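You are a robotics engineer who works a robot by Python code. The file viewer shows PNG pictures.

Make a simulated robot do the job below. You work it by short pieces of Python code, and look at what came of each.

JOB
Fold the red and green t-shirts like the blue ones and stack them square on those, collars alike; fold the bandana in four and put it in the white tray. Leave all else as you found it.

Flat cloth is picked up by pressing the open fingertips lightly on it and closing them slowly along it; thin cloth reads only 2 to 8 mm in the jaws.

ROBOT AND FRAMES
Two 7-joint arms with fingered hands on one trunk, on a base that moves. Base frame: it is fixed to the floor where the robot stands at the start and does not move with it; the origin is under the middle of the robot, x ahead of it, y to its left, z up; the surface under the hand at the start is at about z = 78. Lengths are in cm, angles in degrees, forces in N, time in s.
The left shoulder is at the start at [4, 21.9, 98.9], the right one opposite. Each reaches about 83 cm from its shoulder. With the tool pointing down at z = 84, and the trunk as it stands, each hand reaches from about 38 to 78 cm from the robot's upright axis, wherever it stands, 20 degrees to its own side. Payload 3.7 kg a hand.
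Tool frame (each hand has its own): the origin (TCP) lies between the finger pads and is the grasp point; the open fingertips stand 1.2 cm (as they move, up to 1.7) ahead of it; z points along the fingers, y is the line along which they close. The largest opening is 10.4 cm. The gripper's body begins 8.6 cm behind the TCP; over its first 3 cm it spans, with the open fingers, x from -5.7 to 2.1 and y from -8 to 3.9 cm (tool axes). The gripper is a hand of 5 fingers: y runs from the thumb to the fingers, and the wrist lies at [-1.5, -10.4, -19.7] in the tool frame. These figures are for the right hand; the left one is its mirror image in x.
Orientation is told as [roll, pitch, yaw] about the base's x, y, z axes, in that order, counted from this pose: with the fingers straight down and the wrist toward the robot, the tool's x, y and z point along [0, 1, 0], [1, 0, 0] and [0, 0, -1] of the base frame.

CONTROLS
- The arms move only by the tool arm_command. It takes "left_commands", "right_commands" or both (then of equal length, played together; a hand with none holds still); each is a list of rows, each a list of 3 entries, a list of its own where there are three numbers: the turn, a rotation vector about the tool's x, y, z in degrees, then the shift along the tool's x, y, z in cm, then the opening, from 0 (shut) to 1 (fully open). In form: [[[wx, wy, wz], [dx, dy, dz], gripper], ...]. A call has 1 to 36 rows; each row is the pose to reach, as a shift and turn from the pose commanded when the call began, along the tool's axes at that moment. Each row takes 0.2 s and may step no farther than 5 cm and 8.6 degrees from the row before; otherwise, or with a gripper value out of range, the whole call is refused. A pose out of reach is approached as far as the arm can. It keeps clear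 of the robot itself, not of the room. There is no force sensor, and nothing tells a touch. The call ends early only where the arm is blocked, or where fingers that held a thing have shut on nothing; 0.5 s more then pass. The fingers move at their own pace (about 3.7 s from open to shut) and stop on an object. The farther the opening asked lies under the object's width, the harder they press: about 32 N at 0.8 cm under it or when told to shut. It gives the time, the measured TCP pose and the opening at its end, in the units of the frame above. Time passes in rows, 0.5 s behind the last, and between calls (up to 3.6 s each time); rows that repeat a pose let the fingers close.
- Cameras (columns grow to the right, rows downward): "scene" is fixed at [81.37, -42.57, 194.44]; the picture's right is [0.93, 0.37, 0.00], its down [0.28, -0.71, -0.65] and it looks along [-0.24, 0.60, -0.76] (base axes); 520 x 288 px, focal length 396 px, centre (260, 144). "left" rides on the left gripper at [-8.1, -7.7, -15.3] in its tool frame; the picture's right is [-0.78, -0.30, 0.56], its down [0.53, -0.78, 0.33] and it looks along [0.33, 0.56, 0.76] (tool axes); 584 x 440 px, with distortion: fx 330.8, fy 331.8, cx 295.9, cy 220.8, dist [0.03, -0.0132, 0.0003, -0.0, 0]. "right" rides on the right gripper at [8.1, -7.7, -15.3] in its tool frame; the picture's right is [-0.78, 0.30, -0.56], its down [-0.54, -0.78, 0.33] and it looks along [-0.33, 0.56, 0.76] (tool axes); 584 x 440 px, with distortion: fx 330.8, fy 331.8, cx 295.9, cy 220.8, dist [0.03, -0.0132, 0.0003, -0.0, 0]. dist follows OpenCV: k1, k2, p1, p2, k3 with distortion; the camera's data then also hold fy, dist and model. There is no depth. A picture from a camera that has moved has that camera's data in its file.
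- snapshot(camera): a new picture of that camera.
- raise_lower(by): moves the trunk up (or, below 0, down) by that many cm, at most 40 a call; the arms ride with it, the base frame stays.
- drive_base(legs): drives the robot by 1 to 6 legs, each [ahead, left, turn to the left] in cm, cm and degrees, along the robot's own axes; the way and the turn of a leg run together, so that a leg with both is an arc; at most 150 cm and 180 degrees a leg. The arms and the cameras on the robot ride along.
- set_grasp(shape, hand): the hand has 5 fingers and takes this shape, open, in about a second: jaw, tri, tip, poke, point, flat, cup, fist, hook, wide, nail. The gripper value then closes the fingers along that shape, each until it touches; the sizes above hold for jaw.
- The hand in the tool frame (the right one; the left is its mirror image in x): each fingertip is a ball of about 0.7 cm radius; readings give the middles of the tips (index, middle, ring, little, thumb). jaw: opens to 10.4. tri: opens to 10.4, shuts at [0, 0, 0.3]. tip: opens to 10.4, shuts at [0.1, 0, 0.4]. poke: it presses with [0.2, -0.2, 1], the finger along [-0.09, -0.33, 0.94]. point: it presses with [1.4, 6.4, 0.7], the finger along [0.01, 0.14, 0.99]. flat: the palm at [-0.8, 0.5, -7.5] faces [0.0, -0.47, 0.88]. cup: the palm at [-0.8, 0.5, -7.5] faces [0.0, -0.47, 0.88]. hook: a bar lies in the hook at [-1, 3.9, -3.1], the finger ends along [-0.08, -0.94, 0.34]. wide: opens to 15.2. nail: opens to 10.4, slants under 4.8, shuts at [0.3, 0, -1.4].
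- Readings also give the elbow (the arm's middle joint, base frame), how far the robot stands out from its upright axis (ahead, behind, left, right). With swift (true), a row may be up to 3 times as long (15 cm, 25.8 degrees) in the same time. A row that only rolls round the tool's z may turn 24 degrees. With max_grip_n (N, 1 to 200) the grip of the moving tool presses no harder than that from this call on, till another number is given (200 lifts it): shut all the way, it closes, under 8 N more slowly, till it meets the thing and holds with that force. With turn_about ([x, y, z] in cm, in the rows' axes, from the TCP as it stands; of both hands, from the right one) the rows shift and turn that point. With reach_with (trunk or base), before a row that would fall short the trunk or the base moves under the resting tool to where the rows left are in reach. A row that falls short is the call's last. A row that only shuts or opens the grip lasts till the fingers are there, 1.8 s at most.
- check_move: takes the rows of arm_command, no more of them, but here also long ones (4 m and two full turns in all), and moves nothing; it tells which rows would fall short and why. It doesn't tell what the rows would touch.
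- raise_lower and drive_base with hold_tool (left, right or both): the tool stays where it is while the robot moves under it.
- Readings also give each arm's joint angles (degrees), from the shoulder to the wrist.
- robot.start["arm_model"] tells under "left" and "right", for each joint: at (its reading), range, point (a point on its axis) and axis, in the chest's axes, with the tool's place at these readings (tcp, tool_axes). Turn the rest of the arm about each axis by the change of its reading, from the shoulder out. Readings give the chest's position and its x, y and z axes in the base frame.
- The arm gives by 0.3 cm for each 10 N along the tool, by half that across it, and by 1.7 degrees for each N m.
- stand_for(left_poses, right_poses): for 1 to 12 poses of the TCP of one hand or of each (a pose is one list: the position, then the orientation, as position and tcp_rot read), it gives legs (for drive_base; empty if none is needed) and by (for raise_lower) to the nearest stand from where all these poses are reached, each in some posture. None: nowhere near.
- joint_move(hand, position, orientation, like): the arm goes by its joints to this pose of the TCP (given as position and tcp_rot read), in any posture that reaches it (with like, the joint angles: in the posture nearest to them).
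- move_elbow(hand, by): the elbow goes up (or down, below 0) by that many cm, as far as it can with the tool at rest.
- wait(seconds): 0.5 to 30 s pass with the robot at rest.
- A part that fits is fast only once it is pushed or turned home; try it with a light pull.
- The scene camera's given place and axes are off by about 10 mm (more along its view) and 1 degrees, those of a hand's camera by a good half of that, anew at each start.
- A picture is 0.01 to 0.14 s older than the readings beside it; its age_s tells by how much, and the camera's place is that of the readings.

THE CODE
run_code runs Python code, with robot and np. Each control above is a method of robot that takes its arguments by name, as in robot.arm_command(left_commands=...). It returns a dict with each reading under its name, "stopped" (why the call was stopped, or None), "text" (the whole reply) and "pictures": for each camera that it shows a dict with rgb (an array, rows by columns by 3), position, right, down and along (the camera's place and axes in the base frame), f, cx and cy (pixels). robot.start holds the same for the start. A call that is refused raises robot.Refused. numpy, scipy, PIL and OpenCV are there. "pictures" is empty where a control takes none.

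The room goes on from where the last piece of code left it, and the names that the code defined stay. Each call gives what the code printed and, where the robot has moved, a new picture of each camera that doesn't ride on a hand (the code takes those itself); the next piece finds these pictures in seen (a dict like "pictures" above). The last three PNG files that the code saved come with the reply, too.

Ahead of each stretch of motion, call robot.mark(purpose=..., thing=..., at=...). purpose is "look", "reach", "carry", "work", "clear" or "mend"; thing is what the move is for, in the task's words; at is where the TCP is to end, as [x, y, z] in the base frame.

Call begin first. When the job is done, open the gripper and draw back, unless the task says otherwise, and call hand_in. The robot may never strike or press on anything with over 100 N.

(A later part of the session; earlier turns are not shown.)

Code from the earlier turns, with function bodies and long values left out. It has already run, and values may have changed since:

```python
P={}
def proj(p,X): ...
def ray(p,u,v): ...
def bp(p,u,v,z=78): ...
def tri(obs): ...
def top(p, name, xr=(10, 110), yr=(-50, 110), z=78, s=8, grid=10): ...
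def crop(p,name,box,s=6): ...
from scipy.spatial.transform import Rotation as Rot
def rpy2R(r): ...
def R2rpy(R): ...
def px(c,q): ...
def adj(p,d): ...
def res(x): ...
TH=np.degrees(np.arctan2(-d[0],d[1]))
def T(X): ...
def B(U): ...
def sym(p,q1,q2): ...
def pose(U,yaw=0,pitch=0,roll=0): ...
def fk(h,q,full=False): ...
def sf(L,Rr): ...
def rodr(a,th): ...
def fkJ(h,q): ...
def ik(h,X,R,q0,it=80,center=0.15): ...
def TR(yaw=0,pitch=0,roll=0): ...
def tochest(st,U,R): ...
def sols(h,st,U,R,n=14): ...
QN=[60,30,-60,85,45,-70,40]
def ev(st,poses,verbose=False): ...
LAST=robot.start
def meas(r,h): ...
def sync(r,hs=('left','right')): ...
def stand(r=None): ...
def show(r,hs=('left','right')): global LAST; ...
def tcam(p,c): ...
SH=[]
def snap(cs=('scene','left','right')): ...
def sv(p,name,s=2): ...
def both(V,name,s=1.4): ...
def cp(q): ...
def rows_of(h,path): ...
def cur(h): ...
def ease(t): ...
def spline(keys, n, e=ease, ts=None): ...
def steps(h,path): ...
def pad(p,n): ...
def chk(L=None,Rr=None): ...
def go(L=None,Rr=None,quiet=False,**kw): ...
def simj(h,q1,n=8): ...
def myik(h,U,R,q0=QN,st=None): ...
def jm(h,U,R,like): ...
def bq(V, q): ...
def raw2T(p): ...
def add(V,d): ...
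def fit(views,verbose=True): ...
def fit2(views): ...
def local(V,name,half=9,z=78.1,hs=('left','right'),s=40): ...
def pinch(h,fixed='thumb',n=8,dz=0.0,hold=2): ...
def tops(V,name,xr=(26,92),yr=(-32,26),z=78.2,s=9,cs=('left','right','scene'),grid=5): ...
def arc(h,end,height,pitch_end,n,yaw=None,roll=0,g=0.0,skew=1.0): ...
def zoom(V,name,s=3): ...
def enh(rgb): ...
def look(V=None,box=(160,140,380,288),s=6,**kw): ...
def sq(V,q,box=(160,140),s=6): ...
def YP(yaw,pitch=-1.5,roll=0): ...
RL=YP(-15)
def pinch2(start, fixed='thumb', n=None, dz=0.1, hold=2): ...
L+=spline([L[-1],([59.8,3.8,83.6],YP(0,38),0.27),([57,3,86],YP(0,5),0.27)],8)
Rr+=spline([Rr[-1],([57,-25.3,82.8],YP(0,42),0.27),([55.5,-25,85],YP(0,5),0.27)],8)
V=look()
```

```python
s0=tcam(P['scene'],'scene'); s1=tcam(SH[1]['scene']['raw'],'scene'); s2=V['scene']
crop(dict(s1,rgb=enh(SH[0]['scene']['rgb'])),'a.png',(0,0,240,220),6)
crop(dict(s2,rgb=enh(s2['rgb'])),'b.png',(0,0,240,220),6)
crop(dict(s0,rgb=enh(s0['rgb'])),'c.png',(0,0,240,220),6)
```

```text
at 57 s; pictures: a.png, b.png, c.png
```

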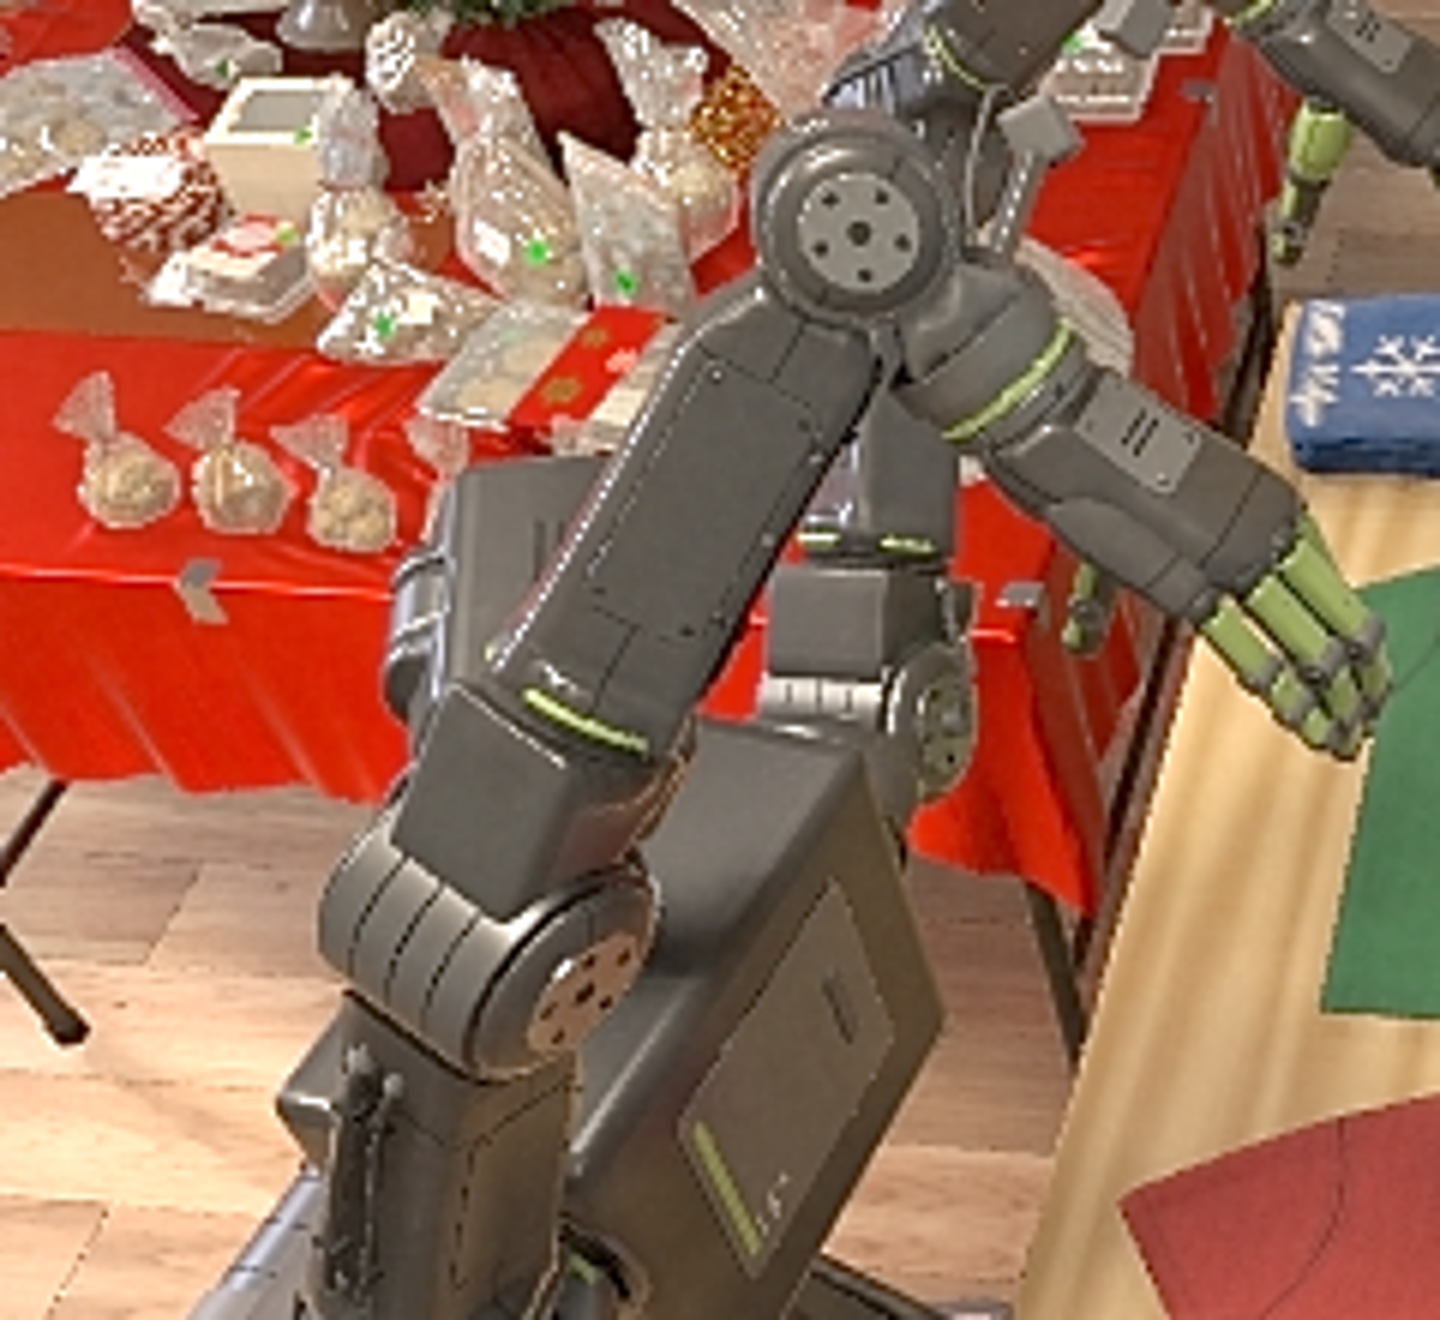

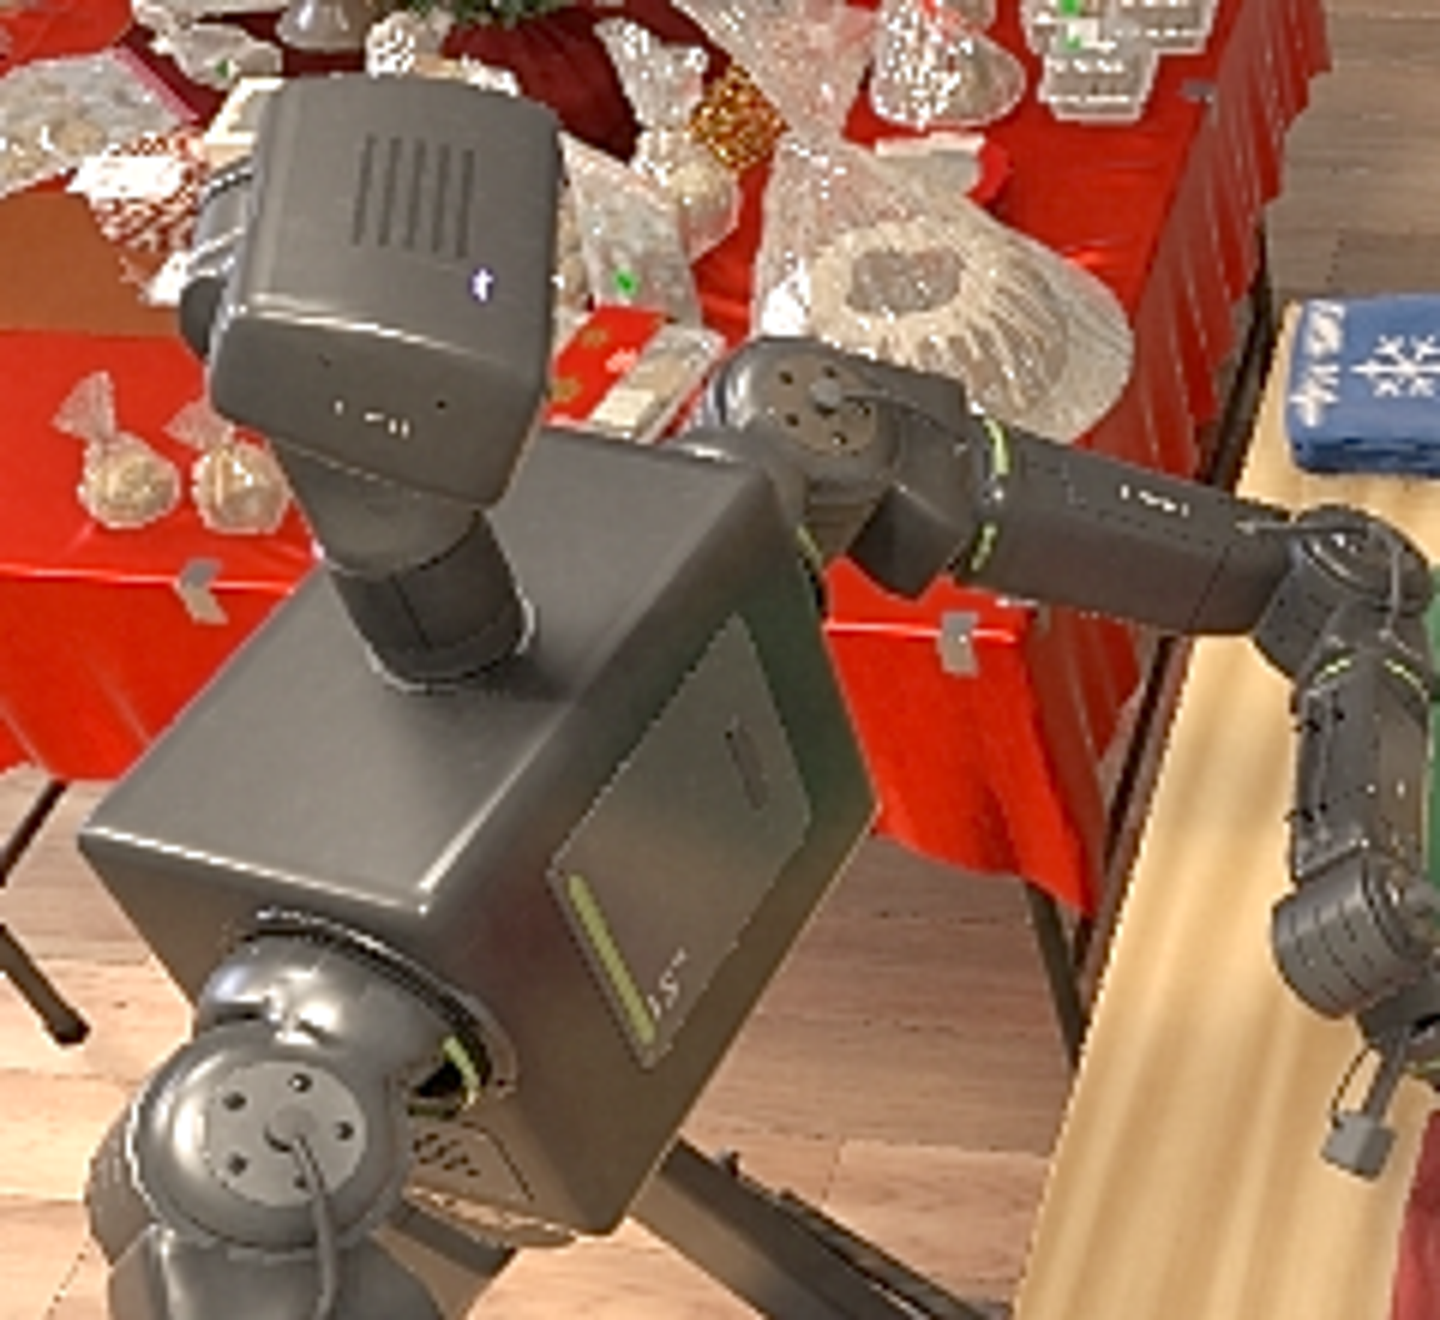

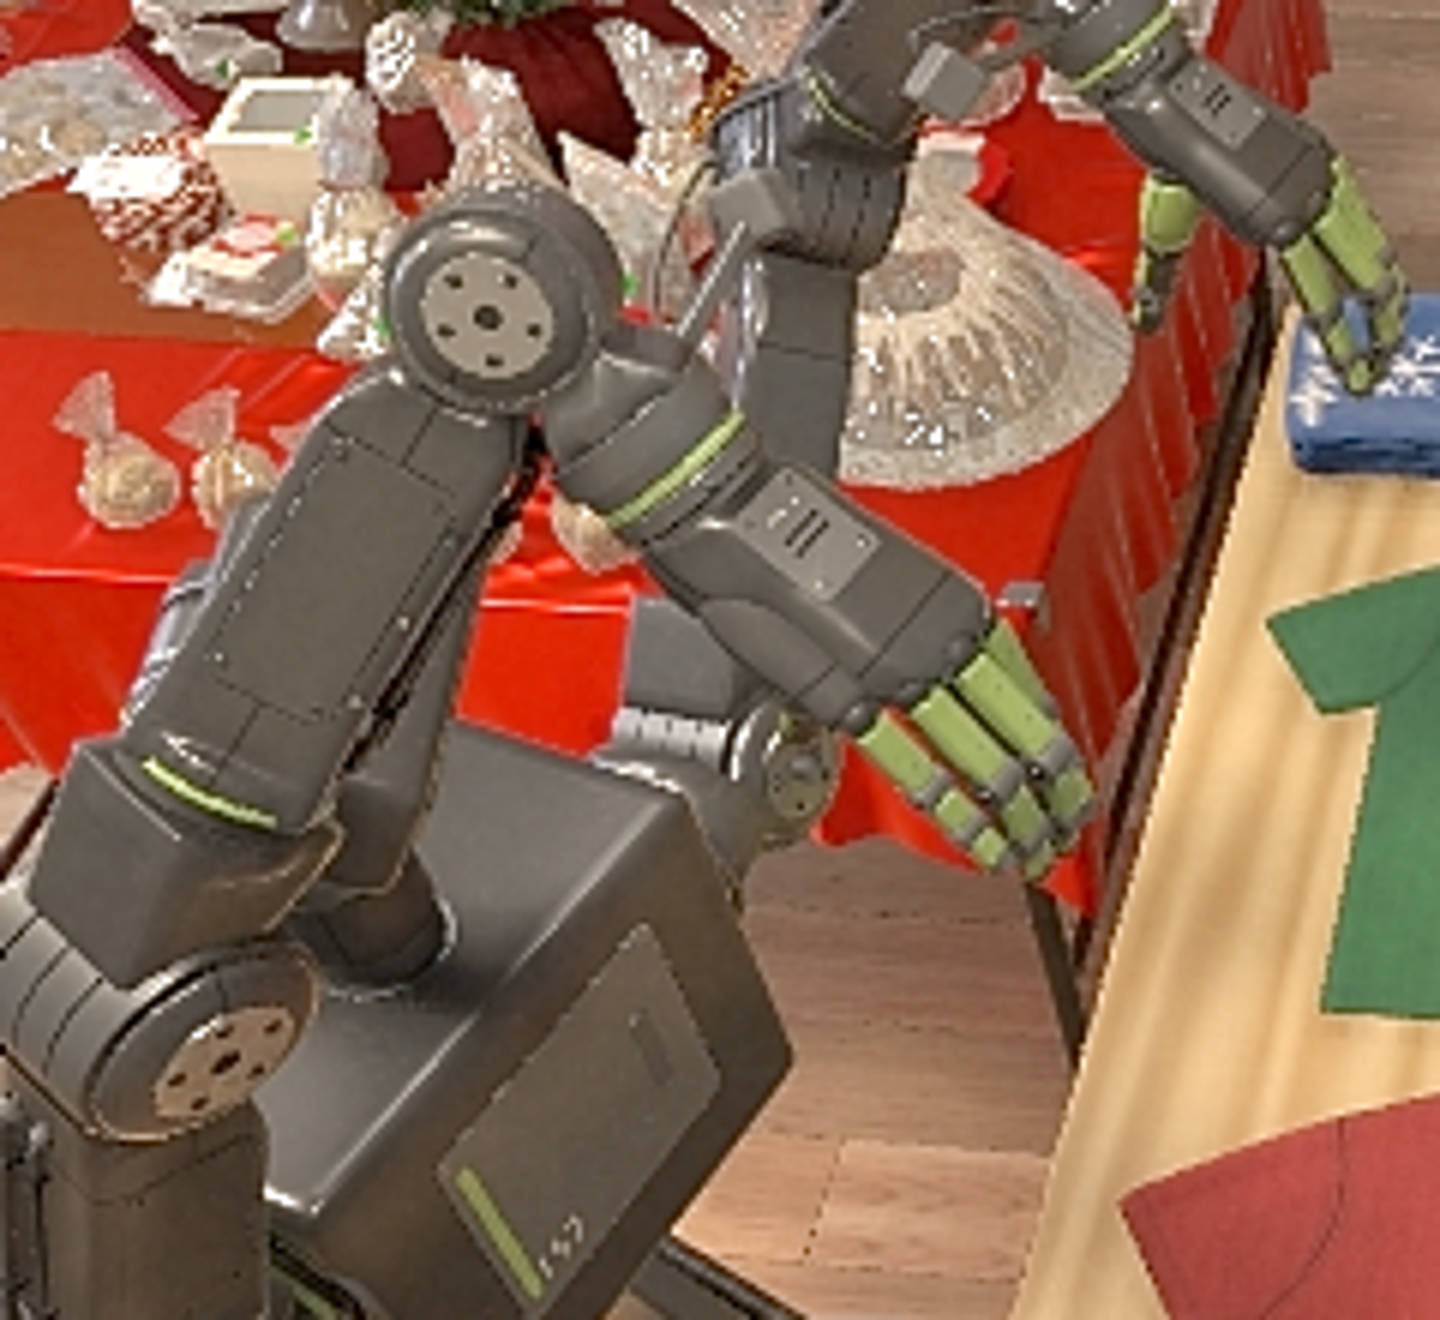

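```python
def s6(q): return ((q[0]+.5)/6-.5,(q[1]+.5)/6-.5)
print('foot',np.round(bp(s2,*s6((72,1040)),0),1))
for z in [70,75,80]:
    print(z,[np.round(bp(s2,*s6(q),z)[:2],1).tolist() for q in [(1025,637),(0,572),(1245,0),(930,400),(1130,350),(930,490)]])
for z in [0,10,20,30,40]: print('leg/cloth',z,[np.round(bp(s2,*s6(q),z)[:2],1).tolist() for q in [(1078,1060),(1035,885),(1088,915),(0,770),(1100,930),(1260,250)]])
for z in [90,100,110]: print('wrapper neck',z,[np.round(bp(s2,*s6(q),z)[:2],1).tolist() for q in [(810,135),(760,0)]])
```

```text
foot [-99.8  62.7   0. ]
70 [[12.5, 59.6], [-68.4, 59.4], [12.4, 150.9], [-2.1, 86.4], [13.0, 94.5], [0.9, 75.4]]
75 [[14.7, 54.7], [-63.0, 54.4], [14.5, 142.3], [0.6, 80.4], [15.1, 88.2], [3.5, 69.8]]
80 [[16.8, 49.7], [-57.6, 49.4], [16.7, 133.7], [3.3, 74.4], [17.2, 81.8], [6.1, 64.2]]
leg/cloth 0 [[2.8, 69.8], [-7.0, 92.0], [-0.4, 88.4], [-126.6, 97.6], [1.3, 86.6], [-3.5, 207.0]]
leg/cloth 10 [[6.0, 62.9], [-3.3, 84.0], [3.0, 80.6], [-116.7, 89.3], [4.6, 78.8], [0.1, 193.1]]
leg/cloth 20 [[9.3, 56.1], [0.4, 75.9], [6.4, 72.8], [-106.9, 81.0], [7.9, 71.1], [3.6, 179.2]]
leg/cloth 30 [[12.5, 49.2], [4.2, 67.9], [9.8, 64.9], [-97.0, 72.7], [11.2, 63.3], [7.2, 165.2]]
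leg/cloth 40 [[15.7, 42.3], [7.9, 59.9], [13.2, 57.1], [-87.1, 64.4], [14.5, 55.6], [10.8, 151.3]]
wrapper neck 90 [[-9.5, 93.5], [-19.7, 112.8]]
wrapper neck 100 [[-2.3, 78.5], [-11.6, 96.0]]
wrapper neck 110 [[4.9, 63.5], [-3.4, 79.1]]
at 57 s; pictures: none, as the robot has not moved
```

```python
def segd(a,b,c,d):
    t=np.linspace(0,1,12)[:,None]; A=a+(b-a)*t; C=c+(d-c)*t
    return np.linalg.norm(A[:,None]-C[None],axis=2).min()
def caps(h,U,R):
    s=1 if h=='right' else -1; f=lambda p:np.array(U,float)+R@np.array([p[0]*s,p[1],p[2]])
    return [(f([-1.5,-10.4,-19.7]),f([-1.5,-6.5,-14.5]),4.5),(f([-1.7,-5,-13]),f([-1.7,1,-8]),4.0),(f([0.3,2.5,-7]),f([0.6,2,0]),1.3),(f([-4.3,2.5,-7]),f([-4.3,2,-1.5]),1.3),(f([0,-4,-7]),f([0,-2,0]),1.5),(f([8.7,-8.7,-16.6]),f([8.7,-8.7,-16.6]),2.8),(f([8.7,-8.7,-16.6]),f([1,-8,-16]),1.2)]
def clr(l,r):
    return min(segd(a,b,c,d)-r1-r2 for a,b,r1 in caps('left',*l[:2]) for c,d,r2 in caps('right',*r[:2]))
for yl,yr in [(-90,-45),(-90,0),(-45,0),(-60,-20),(-45,45),(-90,45),(-100,-60),(-110,-70)]:
    print(yl,yr,[round(clr(([66,-25,79.3],YP(yl,p)),([52,-25,79.3],YP(yr,p))),1) for p in (0,-40)])
def Rv(deg,R): return Rot.from_euler('x',deg,degrees=True).as_matrix()@R   # about the table's u axis; negative: fingers toward -v
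def Ru(deg,R): return Rot.from_euler('y',deg,degrees=True).as_matrix()@R
print(np.round(Rv(-40,YP(0))[:,2],2))
for yl,yr in [(-90,-45),(-90,0),(-60,0),(-90,45)]:
  PS=[('left',[66,-25,79.3],YP(yl)),('left',[66,-6,97],Rv(-20,YP(yl))),('left',[66,11,81.5],Rv(-45,YP(yl))),('left',[66,-5,79.5],YP(yl)),('left',[66,5,104],Rv(-20,YP(yl))),
      ('right',[52,-25,79.3],YP(yr)),('right',[52,-6,97],Rv(-20,YP(yr))),('right',[52,11,81.5],Rv(-45,YP(yr))),('right',[52,-5,79.5],YP(yr)),('right',[52,5,104],Rv(-20,YP(yr)))]
  print(yl,yr,[round(clr(PS[i][1:],PS[i+5][1:]),1) for i in range(5)])
  for st in [(9.4,2.5,-10,118),(11,3,-25,118),(13,5,-35,118)]: print('   ',st,ev(st,PS))
```

```text
-90 -45 [np.float64(0.8), np.float64(5.9)]
-90 0 [np.float64(6.7), np.float64(9.4)]
-45 0 [np.float64(0.5), np.float64(1.0)]
-60 -20 [np.float64(1.7), np.float64(4.2)]
-45 45 [np.float64(-0.0), np.float64(3.6)]
-90 45 [np.float64(5.6), np.float64(7.5)]
-100 -60 [np.float64(-1.4), np.float64(4.0)]
-110 -70 [np.float64(-2.0), np.float64(3.9)]
[ 0.03 -0.64 -0.77]
-90 -45 [np.float64(1.0), np.float64(1.0), np.float64(1.0), np.float64(1.0), np.float64(1.0)]
    (9.4, 2.5, -10, 118) [-7, 43, 21, 34, 36, 16, 4, -35, 11, -3]
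    (11, 3, -25, 118) [23, 51, 25, 54, 41, 20, 3, -43, 7, -16]
    (13, 5, -35, 118) [39, 39, 54, 52, 35, 25, -2, -40, 5, -20]
-90 0 [np.float64(6.9), np.float64(6.9), np.float64(6.9), np.float64(6.9), np.float64(6.9)]
    (9.4, 2.5, -10, 118) [-7, 43, 21, 34, 36, 32, 18, -18, 30, 14]
    (11, 3, -25, 118) [23, 51, 25, 54, 41, 41, 20, -28, 29, 1]
    (13, 5, -35, 118) [39, 39, 54, 52, 35, 47, 15, -27, 25, -5]
-60 0 [np.float64(2.1), np.float64(2.1), np.float64(2.1), np.float64(2.1), np.float64(2.1)]
    (9.4, 2.5, -10, 118) [-7, 51, 42, 41, 50, 32, 18, -18, 30, 14]
    (11, 3, -25, 118) [29, 37, 65, 52, 33, 41, 20, -28, 29, 1]
    (13, 5, -35, 118) [41, 26, 54, 40, 21, 47, 15, -27, 25, -5]
-90 45 [np.float64(5.8), np.float64(5.8), np.float64(5.8), np.float64(5.8), np.float64(5.8)]
    (9.4, 2.5, -10, 118) [-7, 43, 21, 34, 36, 45, 32, -5, 40, 26]
    (11, 3, -25, 118) [23, 51, 25, 54, 41, 55, 30, -21, 36, 12]
    (13, 5, -35, 118) [39, 39, 54, 52, 35, 46, 24, -24, 31, 7]
at 57 s; pictures: none, as the robot has not moved
```

```python
import time
t0=time.time()
for yl,yr,ln in [(-90,90,-35),(-90,70,-35),(-90,0,-30),(-90,-45,-30),(-110,-70,-35)]:
  PS=[('left',[66.3,-25,79.3],YP(yl)),('left',[66.3,-6,97],Rv(ln/2,YP(yl))),('left',[66.3,11,81.5],Rv(ln,YP(yl))),
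      ('right',[52,-25,79.3],YP(yr)),('right',[52,-6,97],Rv(ln/2,YP(yr))),('right',[52,11,81.5],Rv(ln,YP(yr)))]
  print(yl,yr,ln,[round(float(clr(PS[i][1:],PS[i+3][1:])),1) for i in range(3)])
  for st in [(9.4,2.5,-10,118),(13,3,-15,118),(15,8,-20,118),(15,14,-30,118),(17,20,-40,116)]: print('   ',st,ev(st,PS))
print(time.time()-t0)
```

```text
-90 90 -35 [5.6, 5.6, 5.6]
    (9.4, 2.5, -10, 118) [-7, 43, 28, 36, 33, 1]
    (13, 3, -15, 118) [-1, 50, 33, 36, 34, -1]
    (15, 8, -20, 118) [-1, 51, 41, 32, 33, 6]
    (15, 14, -30, 118) [-7, 48, 47, 23, 30, 5]
    (17, 20, -40, 116) [5, 41, 43, -2, 25, 6]
-90 70 -35 [6.0, 6.0, 6.0]
    (9.4, 2.5, -10, 118) [-7, 43, 28, 48, 38, 5]
    (13, 3, -15, 118) [-1, 50, 33, 48, 36, 3]
    (15, 8, -20, 118) [-1, 51, 41, 43, 34, 8]
    (15, 14, -30, 118) [-7, 48, 47, 34, 38, 9]
    (17, 20, -40, 116) [5, 41, 43, 25, 34, 10]
-90 0 -30 [7.2, 7.2, 7.2]
    (9.4, 2.5, -10, 118) [-7, 42, 31, 32, 20, -7]
    (13, 3, -15, 118) [-1, 49, 36, 29, 20, -10]
    (15, 8, -20, 118) [-1, 52, 44, 32, 19, -4]
    (15, 14, -30, 118) [-7, 48, 50, 46, 23, 1]
    (17, 20, -40, 116) [5, 42, 40, 56, 26, 4]
-90 -45 -30 [1.3, 1.3, 1.3]
    (9.4, 2.5, -10, 118) [-7, 42, 31, 16, 7, -27]
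    (13, 3, -15, 118) [-1, 49, 36, 16, 8, -27]
    (15, 8, -20, 118) [-1, 52, 44, 21, 9, -18]
    (15, 14, -30, 118) [-7, 48, 50, 31, 9, -14]
    (17, 20, -40, 116) [5, 42, 40, 38, 12, -8]
-110 -70 -35 [-1.4, -1.4, -1.4]
    (9.4, 2.5, -10, 118) [-10, 32, 15, 10, 1, -39]
    (13, 3, -15, 118) [-5, 38, 22, 11, 2, -36]
    (15, 8, -20, 118) [-5, 43, 30, 11, 4, -29]
    (15, 14, -30, 118) [-6, 47, 36, 15, 3, -24]
    (17, 20, -40, 116) [-4, 51, 44, 21, 5, -17]
1.5508759021759033
at 57 s; pictures: none, as the robot has not moved
```

```python
def evd(st,poses):
    out=[]
    for h,U,R in poses:
        X,Rc=tochest(st,U,R); q,e,el,m=ik(h,X,Rc,QN,it=50)
        Rz=Rot.from_euler('z',st[2],degrees=True).as_matrix(); E=Rz@el+[st[0],st[1],st[3]]
        out.append((int(m) if e<0.3 else -int(np.ceil(e)),tuple(int(a) for a in E)))
    return out
for yl,yr,ln in [(0,45,-35),(0,90,-35),(0,160,-35),(-20,30,-35),(45,90,-25),(45,135,-25)]:
  PS=[('left',[54,87.5,105],Ru(0,YP(yl))),('left',[33,87.5,85],Ru(ln,YP(yl))),
      ('right',[54,73.5,105],Ru(0,YP(yr))),('right',[33,73.5,85],Ru(ln,YP(yr)))]
  print(yl,yr,ln,[round(float(clr(PS[i][1:],PS[i+2][1:])),1) for i in range(2)])
  for st in [(14,26,45,118),(18,26,45,118),(18,26,60,118),(20,28,35,118),(22,28,50,118)]:
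      o=evd(st,PS); print('   ',st,[a[0] for a in o],o[0][1],o[1][1],o[3][1])
```

```text
0 45 -35 [1.0, 1.0]
    (14, 26, 45, 118) [5, 51, 24, -17] (23, 67, 121) (-1, 63, 92) (35, 35, 95)
    (18, 26, 45, 118) [37, 48, 21, -23] (20, 72, 116) (0, 62, 92) (38, 35, 95)
    (18, 26, 60, 118) [-4, 43, 24, -7] (22, 63, 121) (1, 62, 94) (36, 40, 95)
    (20, 28, 35, 118) [39, 57, 10, -30] (17, 78, 114) (-5, 75, 113) (37, 30, 91)
    (22, 28, 50, 118) [39, 47, 26, -21] (19, 74, 115) (0, 62, 92) (40, 37, 93)
0 90 -35 [6.9, 6.9]
    (14, 26, 45, 118) [5, 51, 29, 2] (23, 67, 121) (-1, 63, 92) (39, 38, 99)
    (18, 26, 45, 118) [37, 48, 28, -6] (20, 72, 116) (0, 62, 92) (41, 38, 98)
    (18, 26, 60, 118) [-4, 43, 42, 12] (22, 63, 121) (1, 62, 94) (43, 42, 97)
    (20, 28, 35, 118) [39, 57, 17, -17] (17, 78, 114) (-5, 75, 113) (42, 33, 95)
    (22, 28, 50, 118) [39, 47, 38, -4] (19, 74, 115) (0, 62, 92) (43, 40, 96)
0 160 -35 [5.7, 5.7]
    (14, 26, 45, 118) [5, 51, -6, -8] (23, 67, 121) (-1, 63, 92) (41, 42, 108)
    (18, 26, 45, 118) [37, 48, -4, -13] (20, 72, 116) (0, 62, 92) (45, 41, 108)
    (18, 26, 60, 118) [-4, 43, 17, 13] (22, 63, 121) (1, 62, 94) (47, 47, 108)
    (20, 28, 35, 118) [39, 57, -10, -24] (17, 78, 114) (-5, 75, 113) (49, 38, 106)
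    (22, 28, 50, 118) [39, 47, 19, -4] (19, 74, 115) (0, 62, 92) (48, 46, 107)
-20 30 -35 [0.4, 0.4]
    (14, 26, 45, 118) [-5, 38, 18, -24] (20, 69, 118) (0, 66, 95) (35, 35, 96)
    (18, 26, 45, 118) [-2, 35, 16, -30] (23, 70, 118) (2, 65, 95) (38, 34, 94)
    (18, 26, 60, 118) [-8, 34, 18, -14] (19, 66, 118) (3, 65, 98) (36, 41, 96)
    (20, 28, 35, 118) [30, 35, 4, -36] (20, 78, 114) (1, 65, 93) (36, 29, 91)
    (22, 28, 50, 118) [26, 35, 19, -28] (24, 72, 117) (2, 65, 94) (40, 37, 93)
45 90 -25 [0.4, 0.4]
    (14, 26, 45, 118) [38, 48, 29, 7] (18, 70, 116) (-9, 69, 101) (42, 38, 101)
    (18, 26, 45, 118) [40, 45, 28, 2] (18, 73, 116) (-9, 68, 104) (43, 39, 101)
    (18, 26, 60, 118) [17, 58, 42, 18] (21, 65, 118) (-7, 64, 99) (48, 43, 100)
    (20, 28, 35, 118) [36, 34, 17, -12] (17, 79, 116) (-5, 74, 116) (45, 35, 98)
    (22, 28, 50, 118) [39, 41, 38, 4] (17, 75, 116) (-9, 68, 104) (46, 42, 99)
45 135 -25 [0.1, 0.1]
    (14, 26, 45, 118) [38, 48, -3, 7] (18, 70, 116) (-9, 69, 101) (44, 40, 106)
    (18, 26, 45, 118) [40, 45, 15, 3] (18, 73, 116) (-9, 68, 104) (46, 40, 106)
    (18, 26, 60, 118) [17, 58, 33, 23] (21, 65, 118) (-7, 64, 99) (52, 44, 105)
    (20, 28, 35, 118) [36, 34, -4, -11] (17, 79, 116) (-5, 74, 116) (49, 38, 105)
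    (22, 28, 50, 118) [39, 41, 31, 8] (17, 75, 116) (-9, 68, 104) (51, 44, 105)
at 57 s; pictures: none, as the robot has not moved
```

```python
for yl,yr in [(-65,60),(-70,70),(-75,55)]:
  PS=[('left',[66,-25,79.3],YP(yl)),('left',[66,-6,95],Rv(-15,YP(yl))),('left',[66,11,81.5],Rv(-35,YP(yl))),('left',[66,-4,80],Rv(15,YP(yl))),('left',[66,8,104],YP(yl)),
      ('right',[52.5,-25,79.3],YP(yr)),('right',[52.5,-6,95],Rv(-15,YP(yr))),('right',[52.5,11,81.5],Rv(-30,YP(yr))),('right',[52.5,-4,80],Rv(15,YP(yr))),('right',[52.5,8,104],YP(yr))]
  print(yl,yr,[round(float(clr(PS[i][1:],PS[i+5][1:])),1) for i in range(5)])
  for st in [(9.4,2.5,-22,118),(12,5,-22,118),(13,7,-28,118)]: print('   ',st,ev(st,PS))
  PS=[('left',[54,87.3,105],Ru(-10,YP(yl+93))),('left',[33,86.5,85],Ru(-25,YP(yl+93))),
      ('right',[54,74,105],Ru(-10,YP(yr+93))),('right',[33,73,85],Ru(-25,YP(yr+93)))]
  for st in [(18,24,60,118),(21,25,60,118),(21,25,68,118),(21,28,65,120)]:
      o=evd(st,PS); print('      ',st,[a[0] for a in o],o[0][1],o[1][1],o[3][1])
```

```text
-65 60 [2.6, 2.6, 3.2, 2.6, 2.6]
    (9.4, 2.5, -22, 118) [24, 47, 46, 49, 42, 49, 34, -8, 37, 19]
    (12, 5, -22, 118) [21, 43, 51, 48, 36, 49, 40, 2, 42, 25]
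    (13, 7, -28, 118) [27, 37, 51, 48, 30, 46, 37, 1, 39, 22]
       (18, 24, 60, 118) [23, 55, 24, 17] (18, 65, 116) (-4, 61, 96) (49, 44, 107)
       (21, 25, 60, 118) [33, 60, 26, 15] (16, 68, 114) (-4, 61, 96) (51, 45, 106)
       (21, 25, 68, 118) [15, 49, 27, 26] (19, 63, 117) (-2, 59, 96) (54, 47, 106)
       (21, 28, 65, 120) [27, 56, 30, 26] (15, 69, 115) (-5, 61, 97) (55, 48, 107)
-70 70 [3.1, 3.1, 3.6, 3.1, 3.1]
    (9.4, 2.5, -22, 118) [23, 49, 43, 49, 42, 43, 32, -10, 34, 18]
    (12, 5, -22, 118) [20, 45, 47, 49, 39, 43, 39, 2, 40, 24]
    (13, 7, -28, 118) [27, 39, 54, 48, 32, 40, 35, -2, 36, 21]
       (18, 24, 60, 118) [21, 53, 16, 14] (19, 64, 117) (-3, 60, 96) (48, 45, 107)
       (21, 25, 60, 118) [32, 57, 20, 12] (16, 68, 114) (-3, 60, 95) (50, 46, 107)
       (21, 25, 68, 118) [13, 47, 22, 24] (20, 63, 118) (-1, 59, 96) (53, 48, 107)
       (21, 28, 65, 120) [27, 53, 24, 24] (15, 69, 115) (-4, 61, 97) (54, 49, 107)
-75 55 [4.1, 4.1, 4.6, 4.1, 4.1]
    (9.4, 2.5, -22, 118) [21, 52, 39, 49, 40, 52, 34, -8, 38, 19]
    (12, 5, -22, 118) [19, 47, 44, 49, 41, 51, 39, 3, 43, 25]
    (13, 7, -28, 118) [26, 41, 46, 49, 34, 49, 37, 1, 40, 23]
       (18, 24, 60, 118) [13, 51, 27, 18] (20, 63, 118) (-2, 61, 96) (50, 44, 106)
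       (21, 25, 60, 118) [30, 55, 29, 16] (17, 68, 114) (-2, 60, 95) (52, 45, 106)
       (21, 25, 68, 118) [5, 46, 30, 27] (21, 61, 120) (-1, 59, 96) (54, 47, 106)
       (21, 28, 65, 120) [26, 51, 32, 27] (16, 69, 115) (-3, 61, 96) (55, 48, 106)
at 57 s; pictures: none, as the robot has not moved
```

```python
robot.mark(purpose='work',thing='red t-shirt, smooth the near sleeve',at=list(B([58.3,1,81.8])))
P20=YP(0,22)
L=spline([cur('left'),([50.5,1.6,84],P20,0.27),([49.4,1.4,81.3],P20,0.27)],6)
L+=spline([L[-1],([58.0,0.9,81.7],P20,0.27)],8)
L+=spline([L[-1],([58.6,0.5,84],YP(-5,16),0.27),([60,-2,88],YP(-20,5),0.3)],4)
chk(L,None)
r=go(L,None); V=look()
```

```text
CHECK every row is in reach
left fingertips at the last pose, as now bent (base frame): [[60.1, 14.1, 87.5], [60.2, 15.8, 87.5], [60.5, 17.5, 87.9], [60.8, 19.0, 89.1], [55.9, 15.0, 88.0]]
t 60.8 stopped None stand [  9.4   2.5 -10.  117.8]
left [59.92 -2.03 88.12] rpy [  0.2   5.1 -19.9] w 3.1 err [-0.08 -0.03  0.12] q [ 60  24 -68 101  37 -85  57] elb [ 44.  30. 104.]
    tips [[-0.61, 2.31, 0.4], [1.13, 2.3, 0.43], [2.75, 2.37, -0.01], [-0.01, -2.31, 0.25]]
at 61 s; pictures: scene, b.png, a.png, c.png
```

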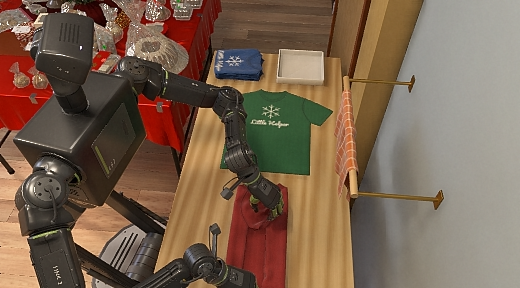

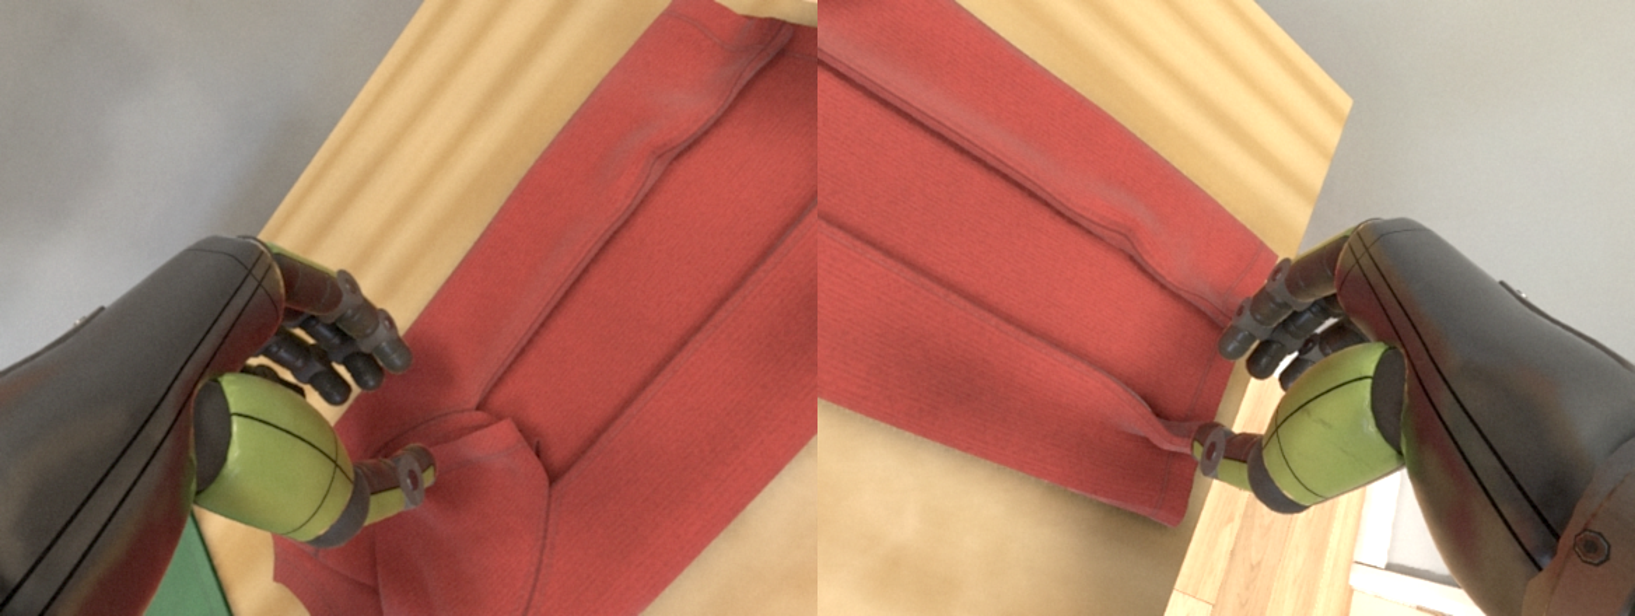

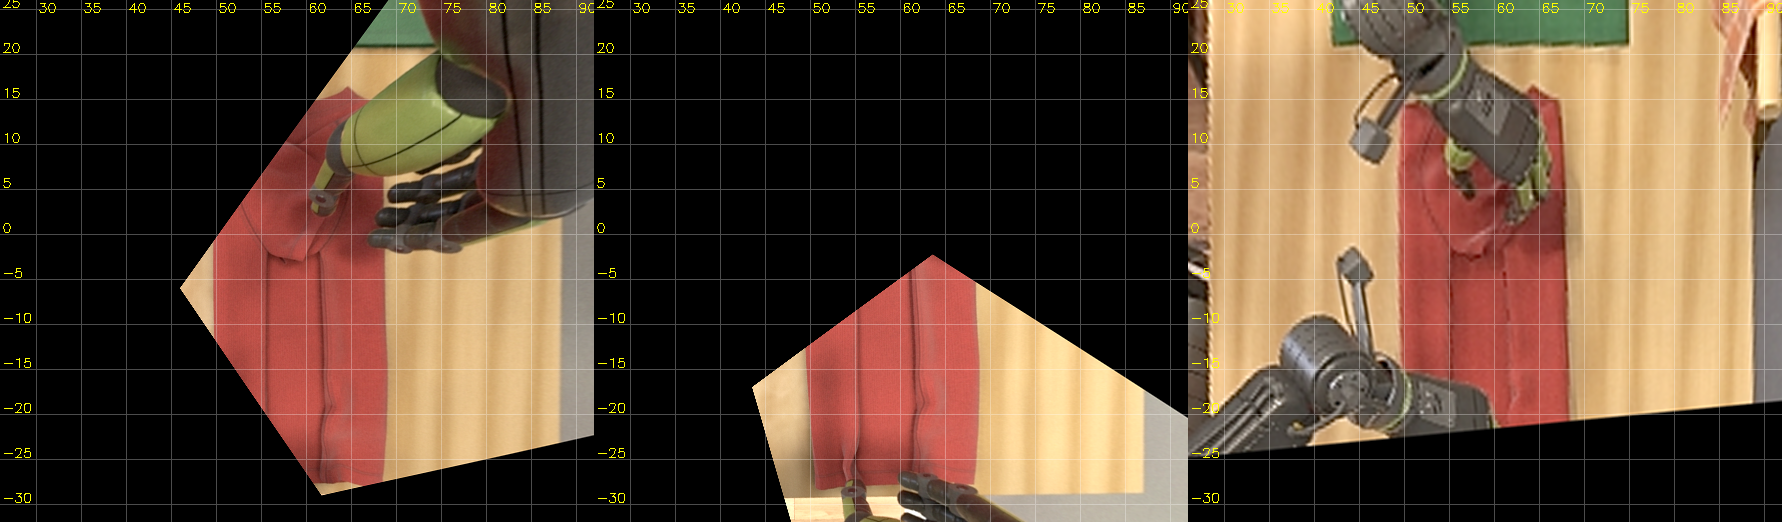

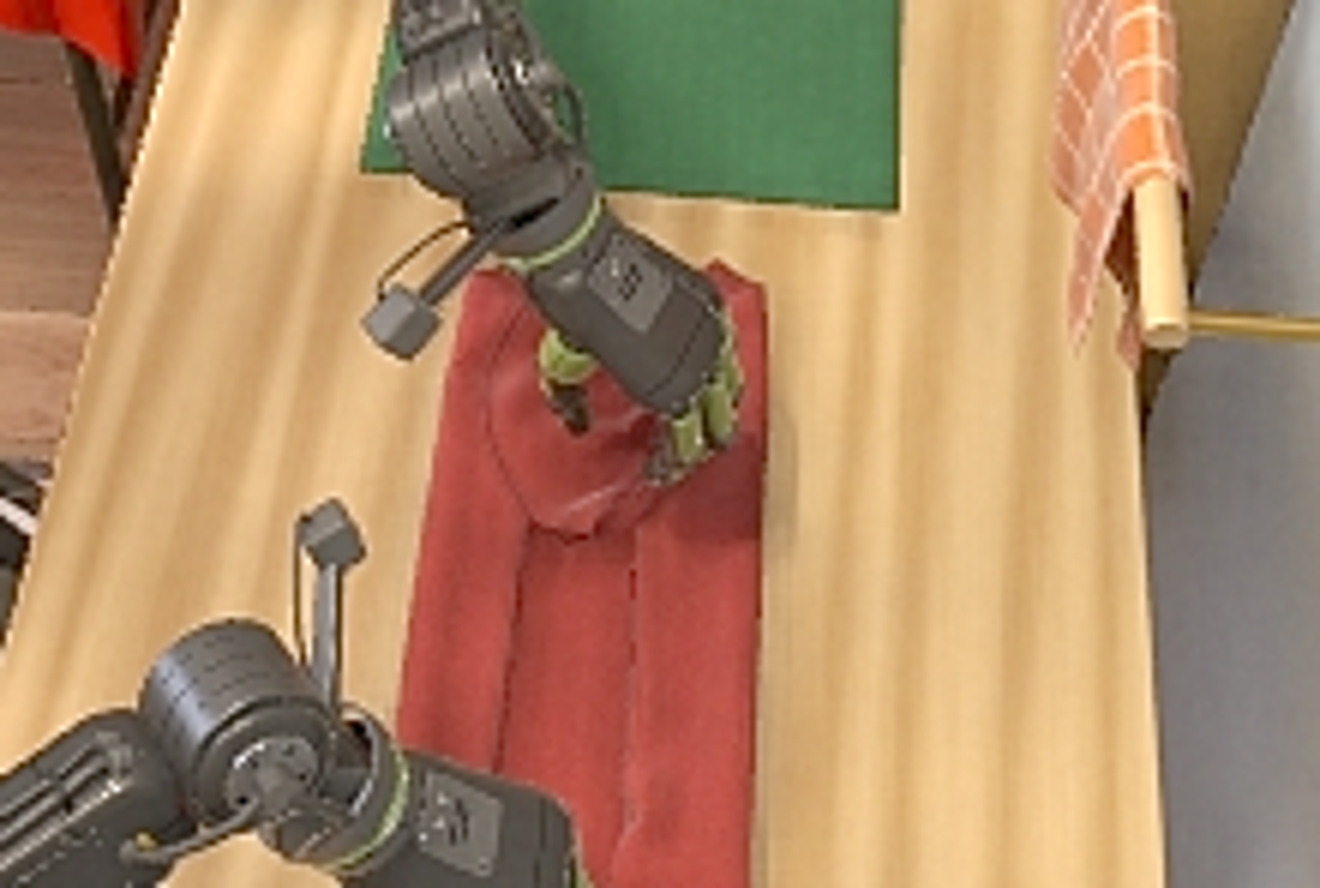

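```python
def leg(target,start=None):
    if start is None:
        x,y,hd=LAST['robot x, y, heading']; p=T([x,y,0]); start=(p[0],p[1],hd-TH)
    d=np.array(target[:2])-start[:2]; a=np.radians(target[2]-start[2]); h=np.radians(start[2])+a/2
    k=1 if abs(a)<1e-6 else (a/2)/np.sin(a/2)
    return [float(k*(d[0]*np.cos(h)+d[1]*np.sin(h))),float(k*(-d[0]*np.sin(h)+d[1]*np.cos(h))),float(np.degrees(a))]
def drive(*targets,**kw):
    legs=[];s=None
    for t in targets: legs.append(leg(t,s)); s=t
    r=robot.drive_base(legs=legs,**kw); print(np.round(legs,1)); show(r); sync(r); return r
robot.mark(purpose='reach',thing='red t-shirt, hem corners',at=list(B([66,-24.6,81.5])))
r=drive((12,5,-22))
YL,YR=YP(-72),YP(58)
L=spline([cur('left'),([65.5,-21,85],YP(-62),0.32),([66.0,-24.6,81.5],YL,0.32)],12)
Rr=spline([cur('right'),([52,-27,84.5],YP(40),0.32),([52.6,-24.9,81.5],YR,0.32)],12)
print([round(float(clr(a,b)),1) for a,b in zip(L,Rr)])
chk(L+arc('left',[66,11,81.5],14,Rv(-35,YL),6),Rr+arc('right',[52.6,11,81.5],14,Rv(-28,YR),6))
```

```text
[[  1.9   3.3 -12. ]]
t 62.4 stopped None stand [ 12.2   5.1 -22.  117.8]
left [60.66 -9.86 88.06] rpy [ -0.    5.2 -31.8] w 3.1 err [ 0.66 -7.86  0.06] q [ 59  24 -68 101  37 -85  57] elb [ 52.  25. 103.]
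    tips [[-0.61, 2.31, 0.4], [1.13, 2.3, 0.43], [2.75, 2.37, -0.01], [-0.01, -2.31, 0.25]]
right [ 51.47 -31.41  84.99] rpy [ -0.1   5.3 -12.3] w 2.75 err [-4.03 -6.41 -0.01] q [ 50  46 -60 106  42 -72  44] elb [ 16. -44. 104.]
    tips [[0.55, 2.08, 0.47], [-1.1, 2.1, 0.46], [-2.83, 2.06, 0.0], [-0.03, -2.17, 0.37]]
[3.8, 4.3, 5.1, 6.2, 7.5, 8.8, 8.6, 7.3, 5.8, 4.9, 4.2, 3.8]
CHECK every row is in reach
left fingertips at the last pose, as now bent (base frame): [[61.0, 27.0, 82.6], [62.4, 27.9, 82.3], [63.8, 29.0, 82.3], [64.9, 30.3, 83.1], [59.1, 30.4, 80.0]]
right fingertips at the last pose, as now bent (base frame): [[47.5, 27.1, 80.2], [49.1, 26.7, 80.6], [50.7, 26.5, 81.4], [52.0, 26.9, 82.8], [46.8, 23.2, 82.1]]
at 62 s; pictures: scene
```

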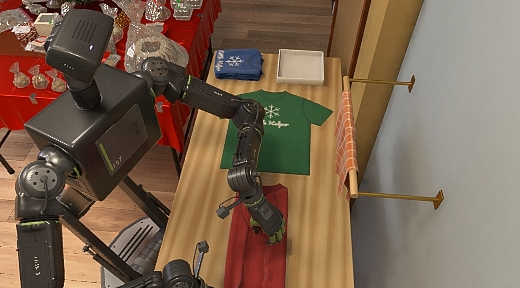

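```python
r=go(L,Rr); V=look(); local(V,'a.png',z=78.6)
```

```text
t 65.4 stopped None stand [ 12.2   5.1 -22.  117.8]
left [ 65.95 -24.63  81.53] rpy [  0.2  -1.5 -71.8] w 3.3 err [-0.05 -0.03  0.03] q [ 63   1 -68  49  62 -48  -8] elb [ 50.  12. 104.]
    tips [[-0.61, 2.31, 0.4], [1.12, 2.43, 0.41], [2.85, 2.43, 0.09], [0.05, -2.32, 0.36]]
right [ 52.51 -24.86  81.5 ] rpy [ 0.  -1.7 57.9] w 3.26 err [-0.09  0.04  0.  ] q [ 52  40 -63  86  90 -60 -48] elb [ 19. -42. 103.]
    tips [[0.55, 2.4, 0.38], [-1.04, 2.48, 0.45], [-2.88, 2.44, -0.02], [0.02, -2.39, 0.36]]
at 65 s; pictures: scene, b.png, c.png, a.png
```

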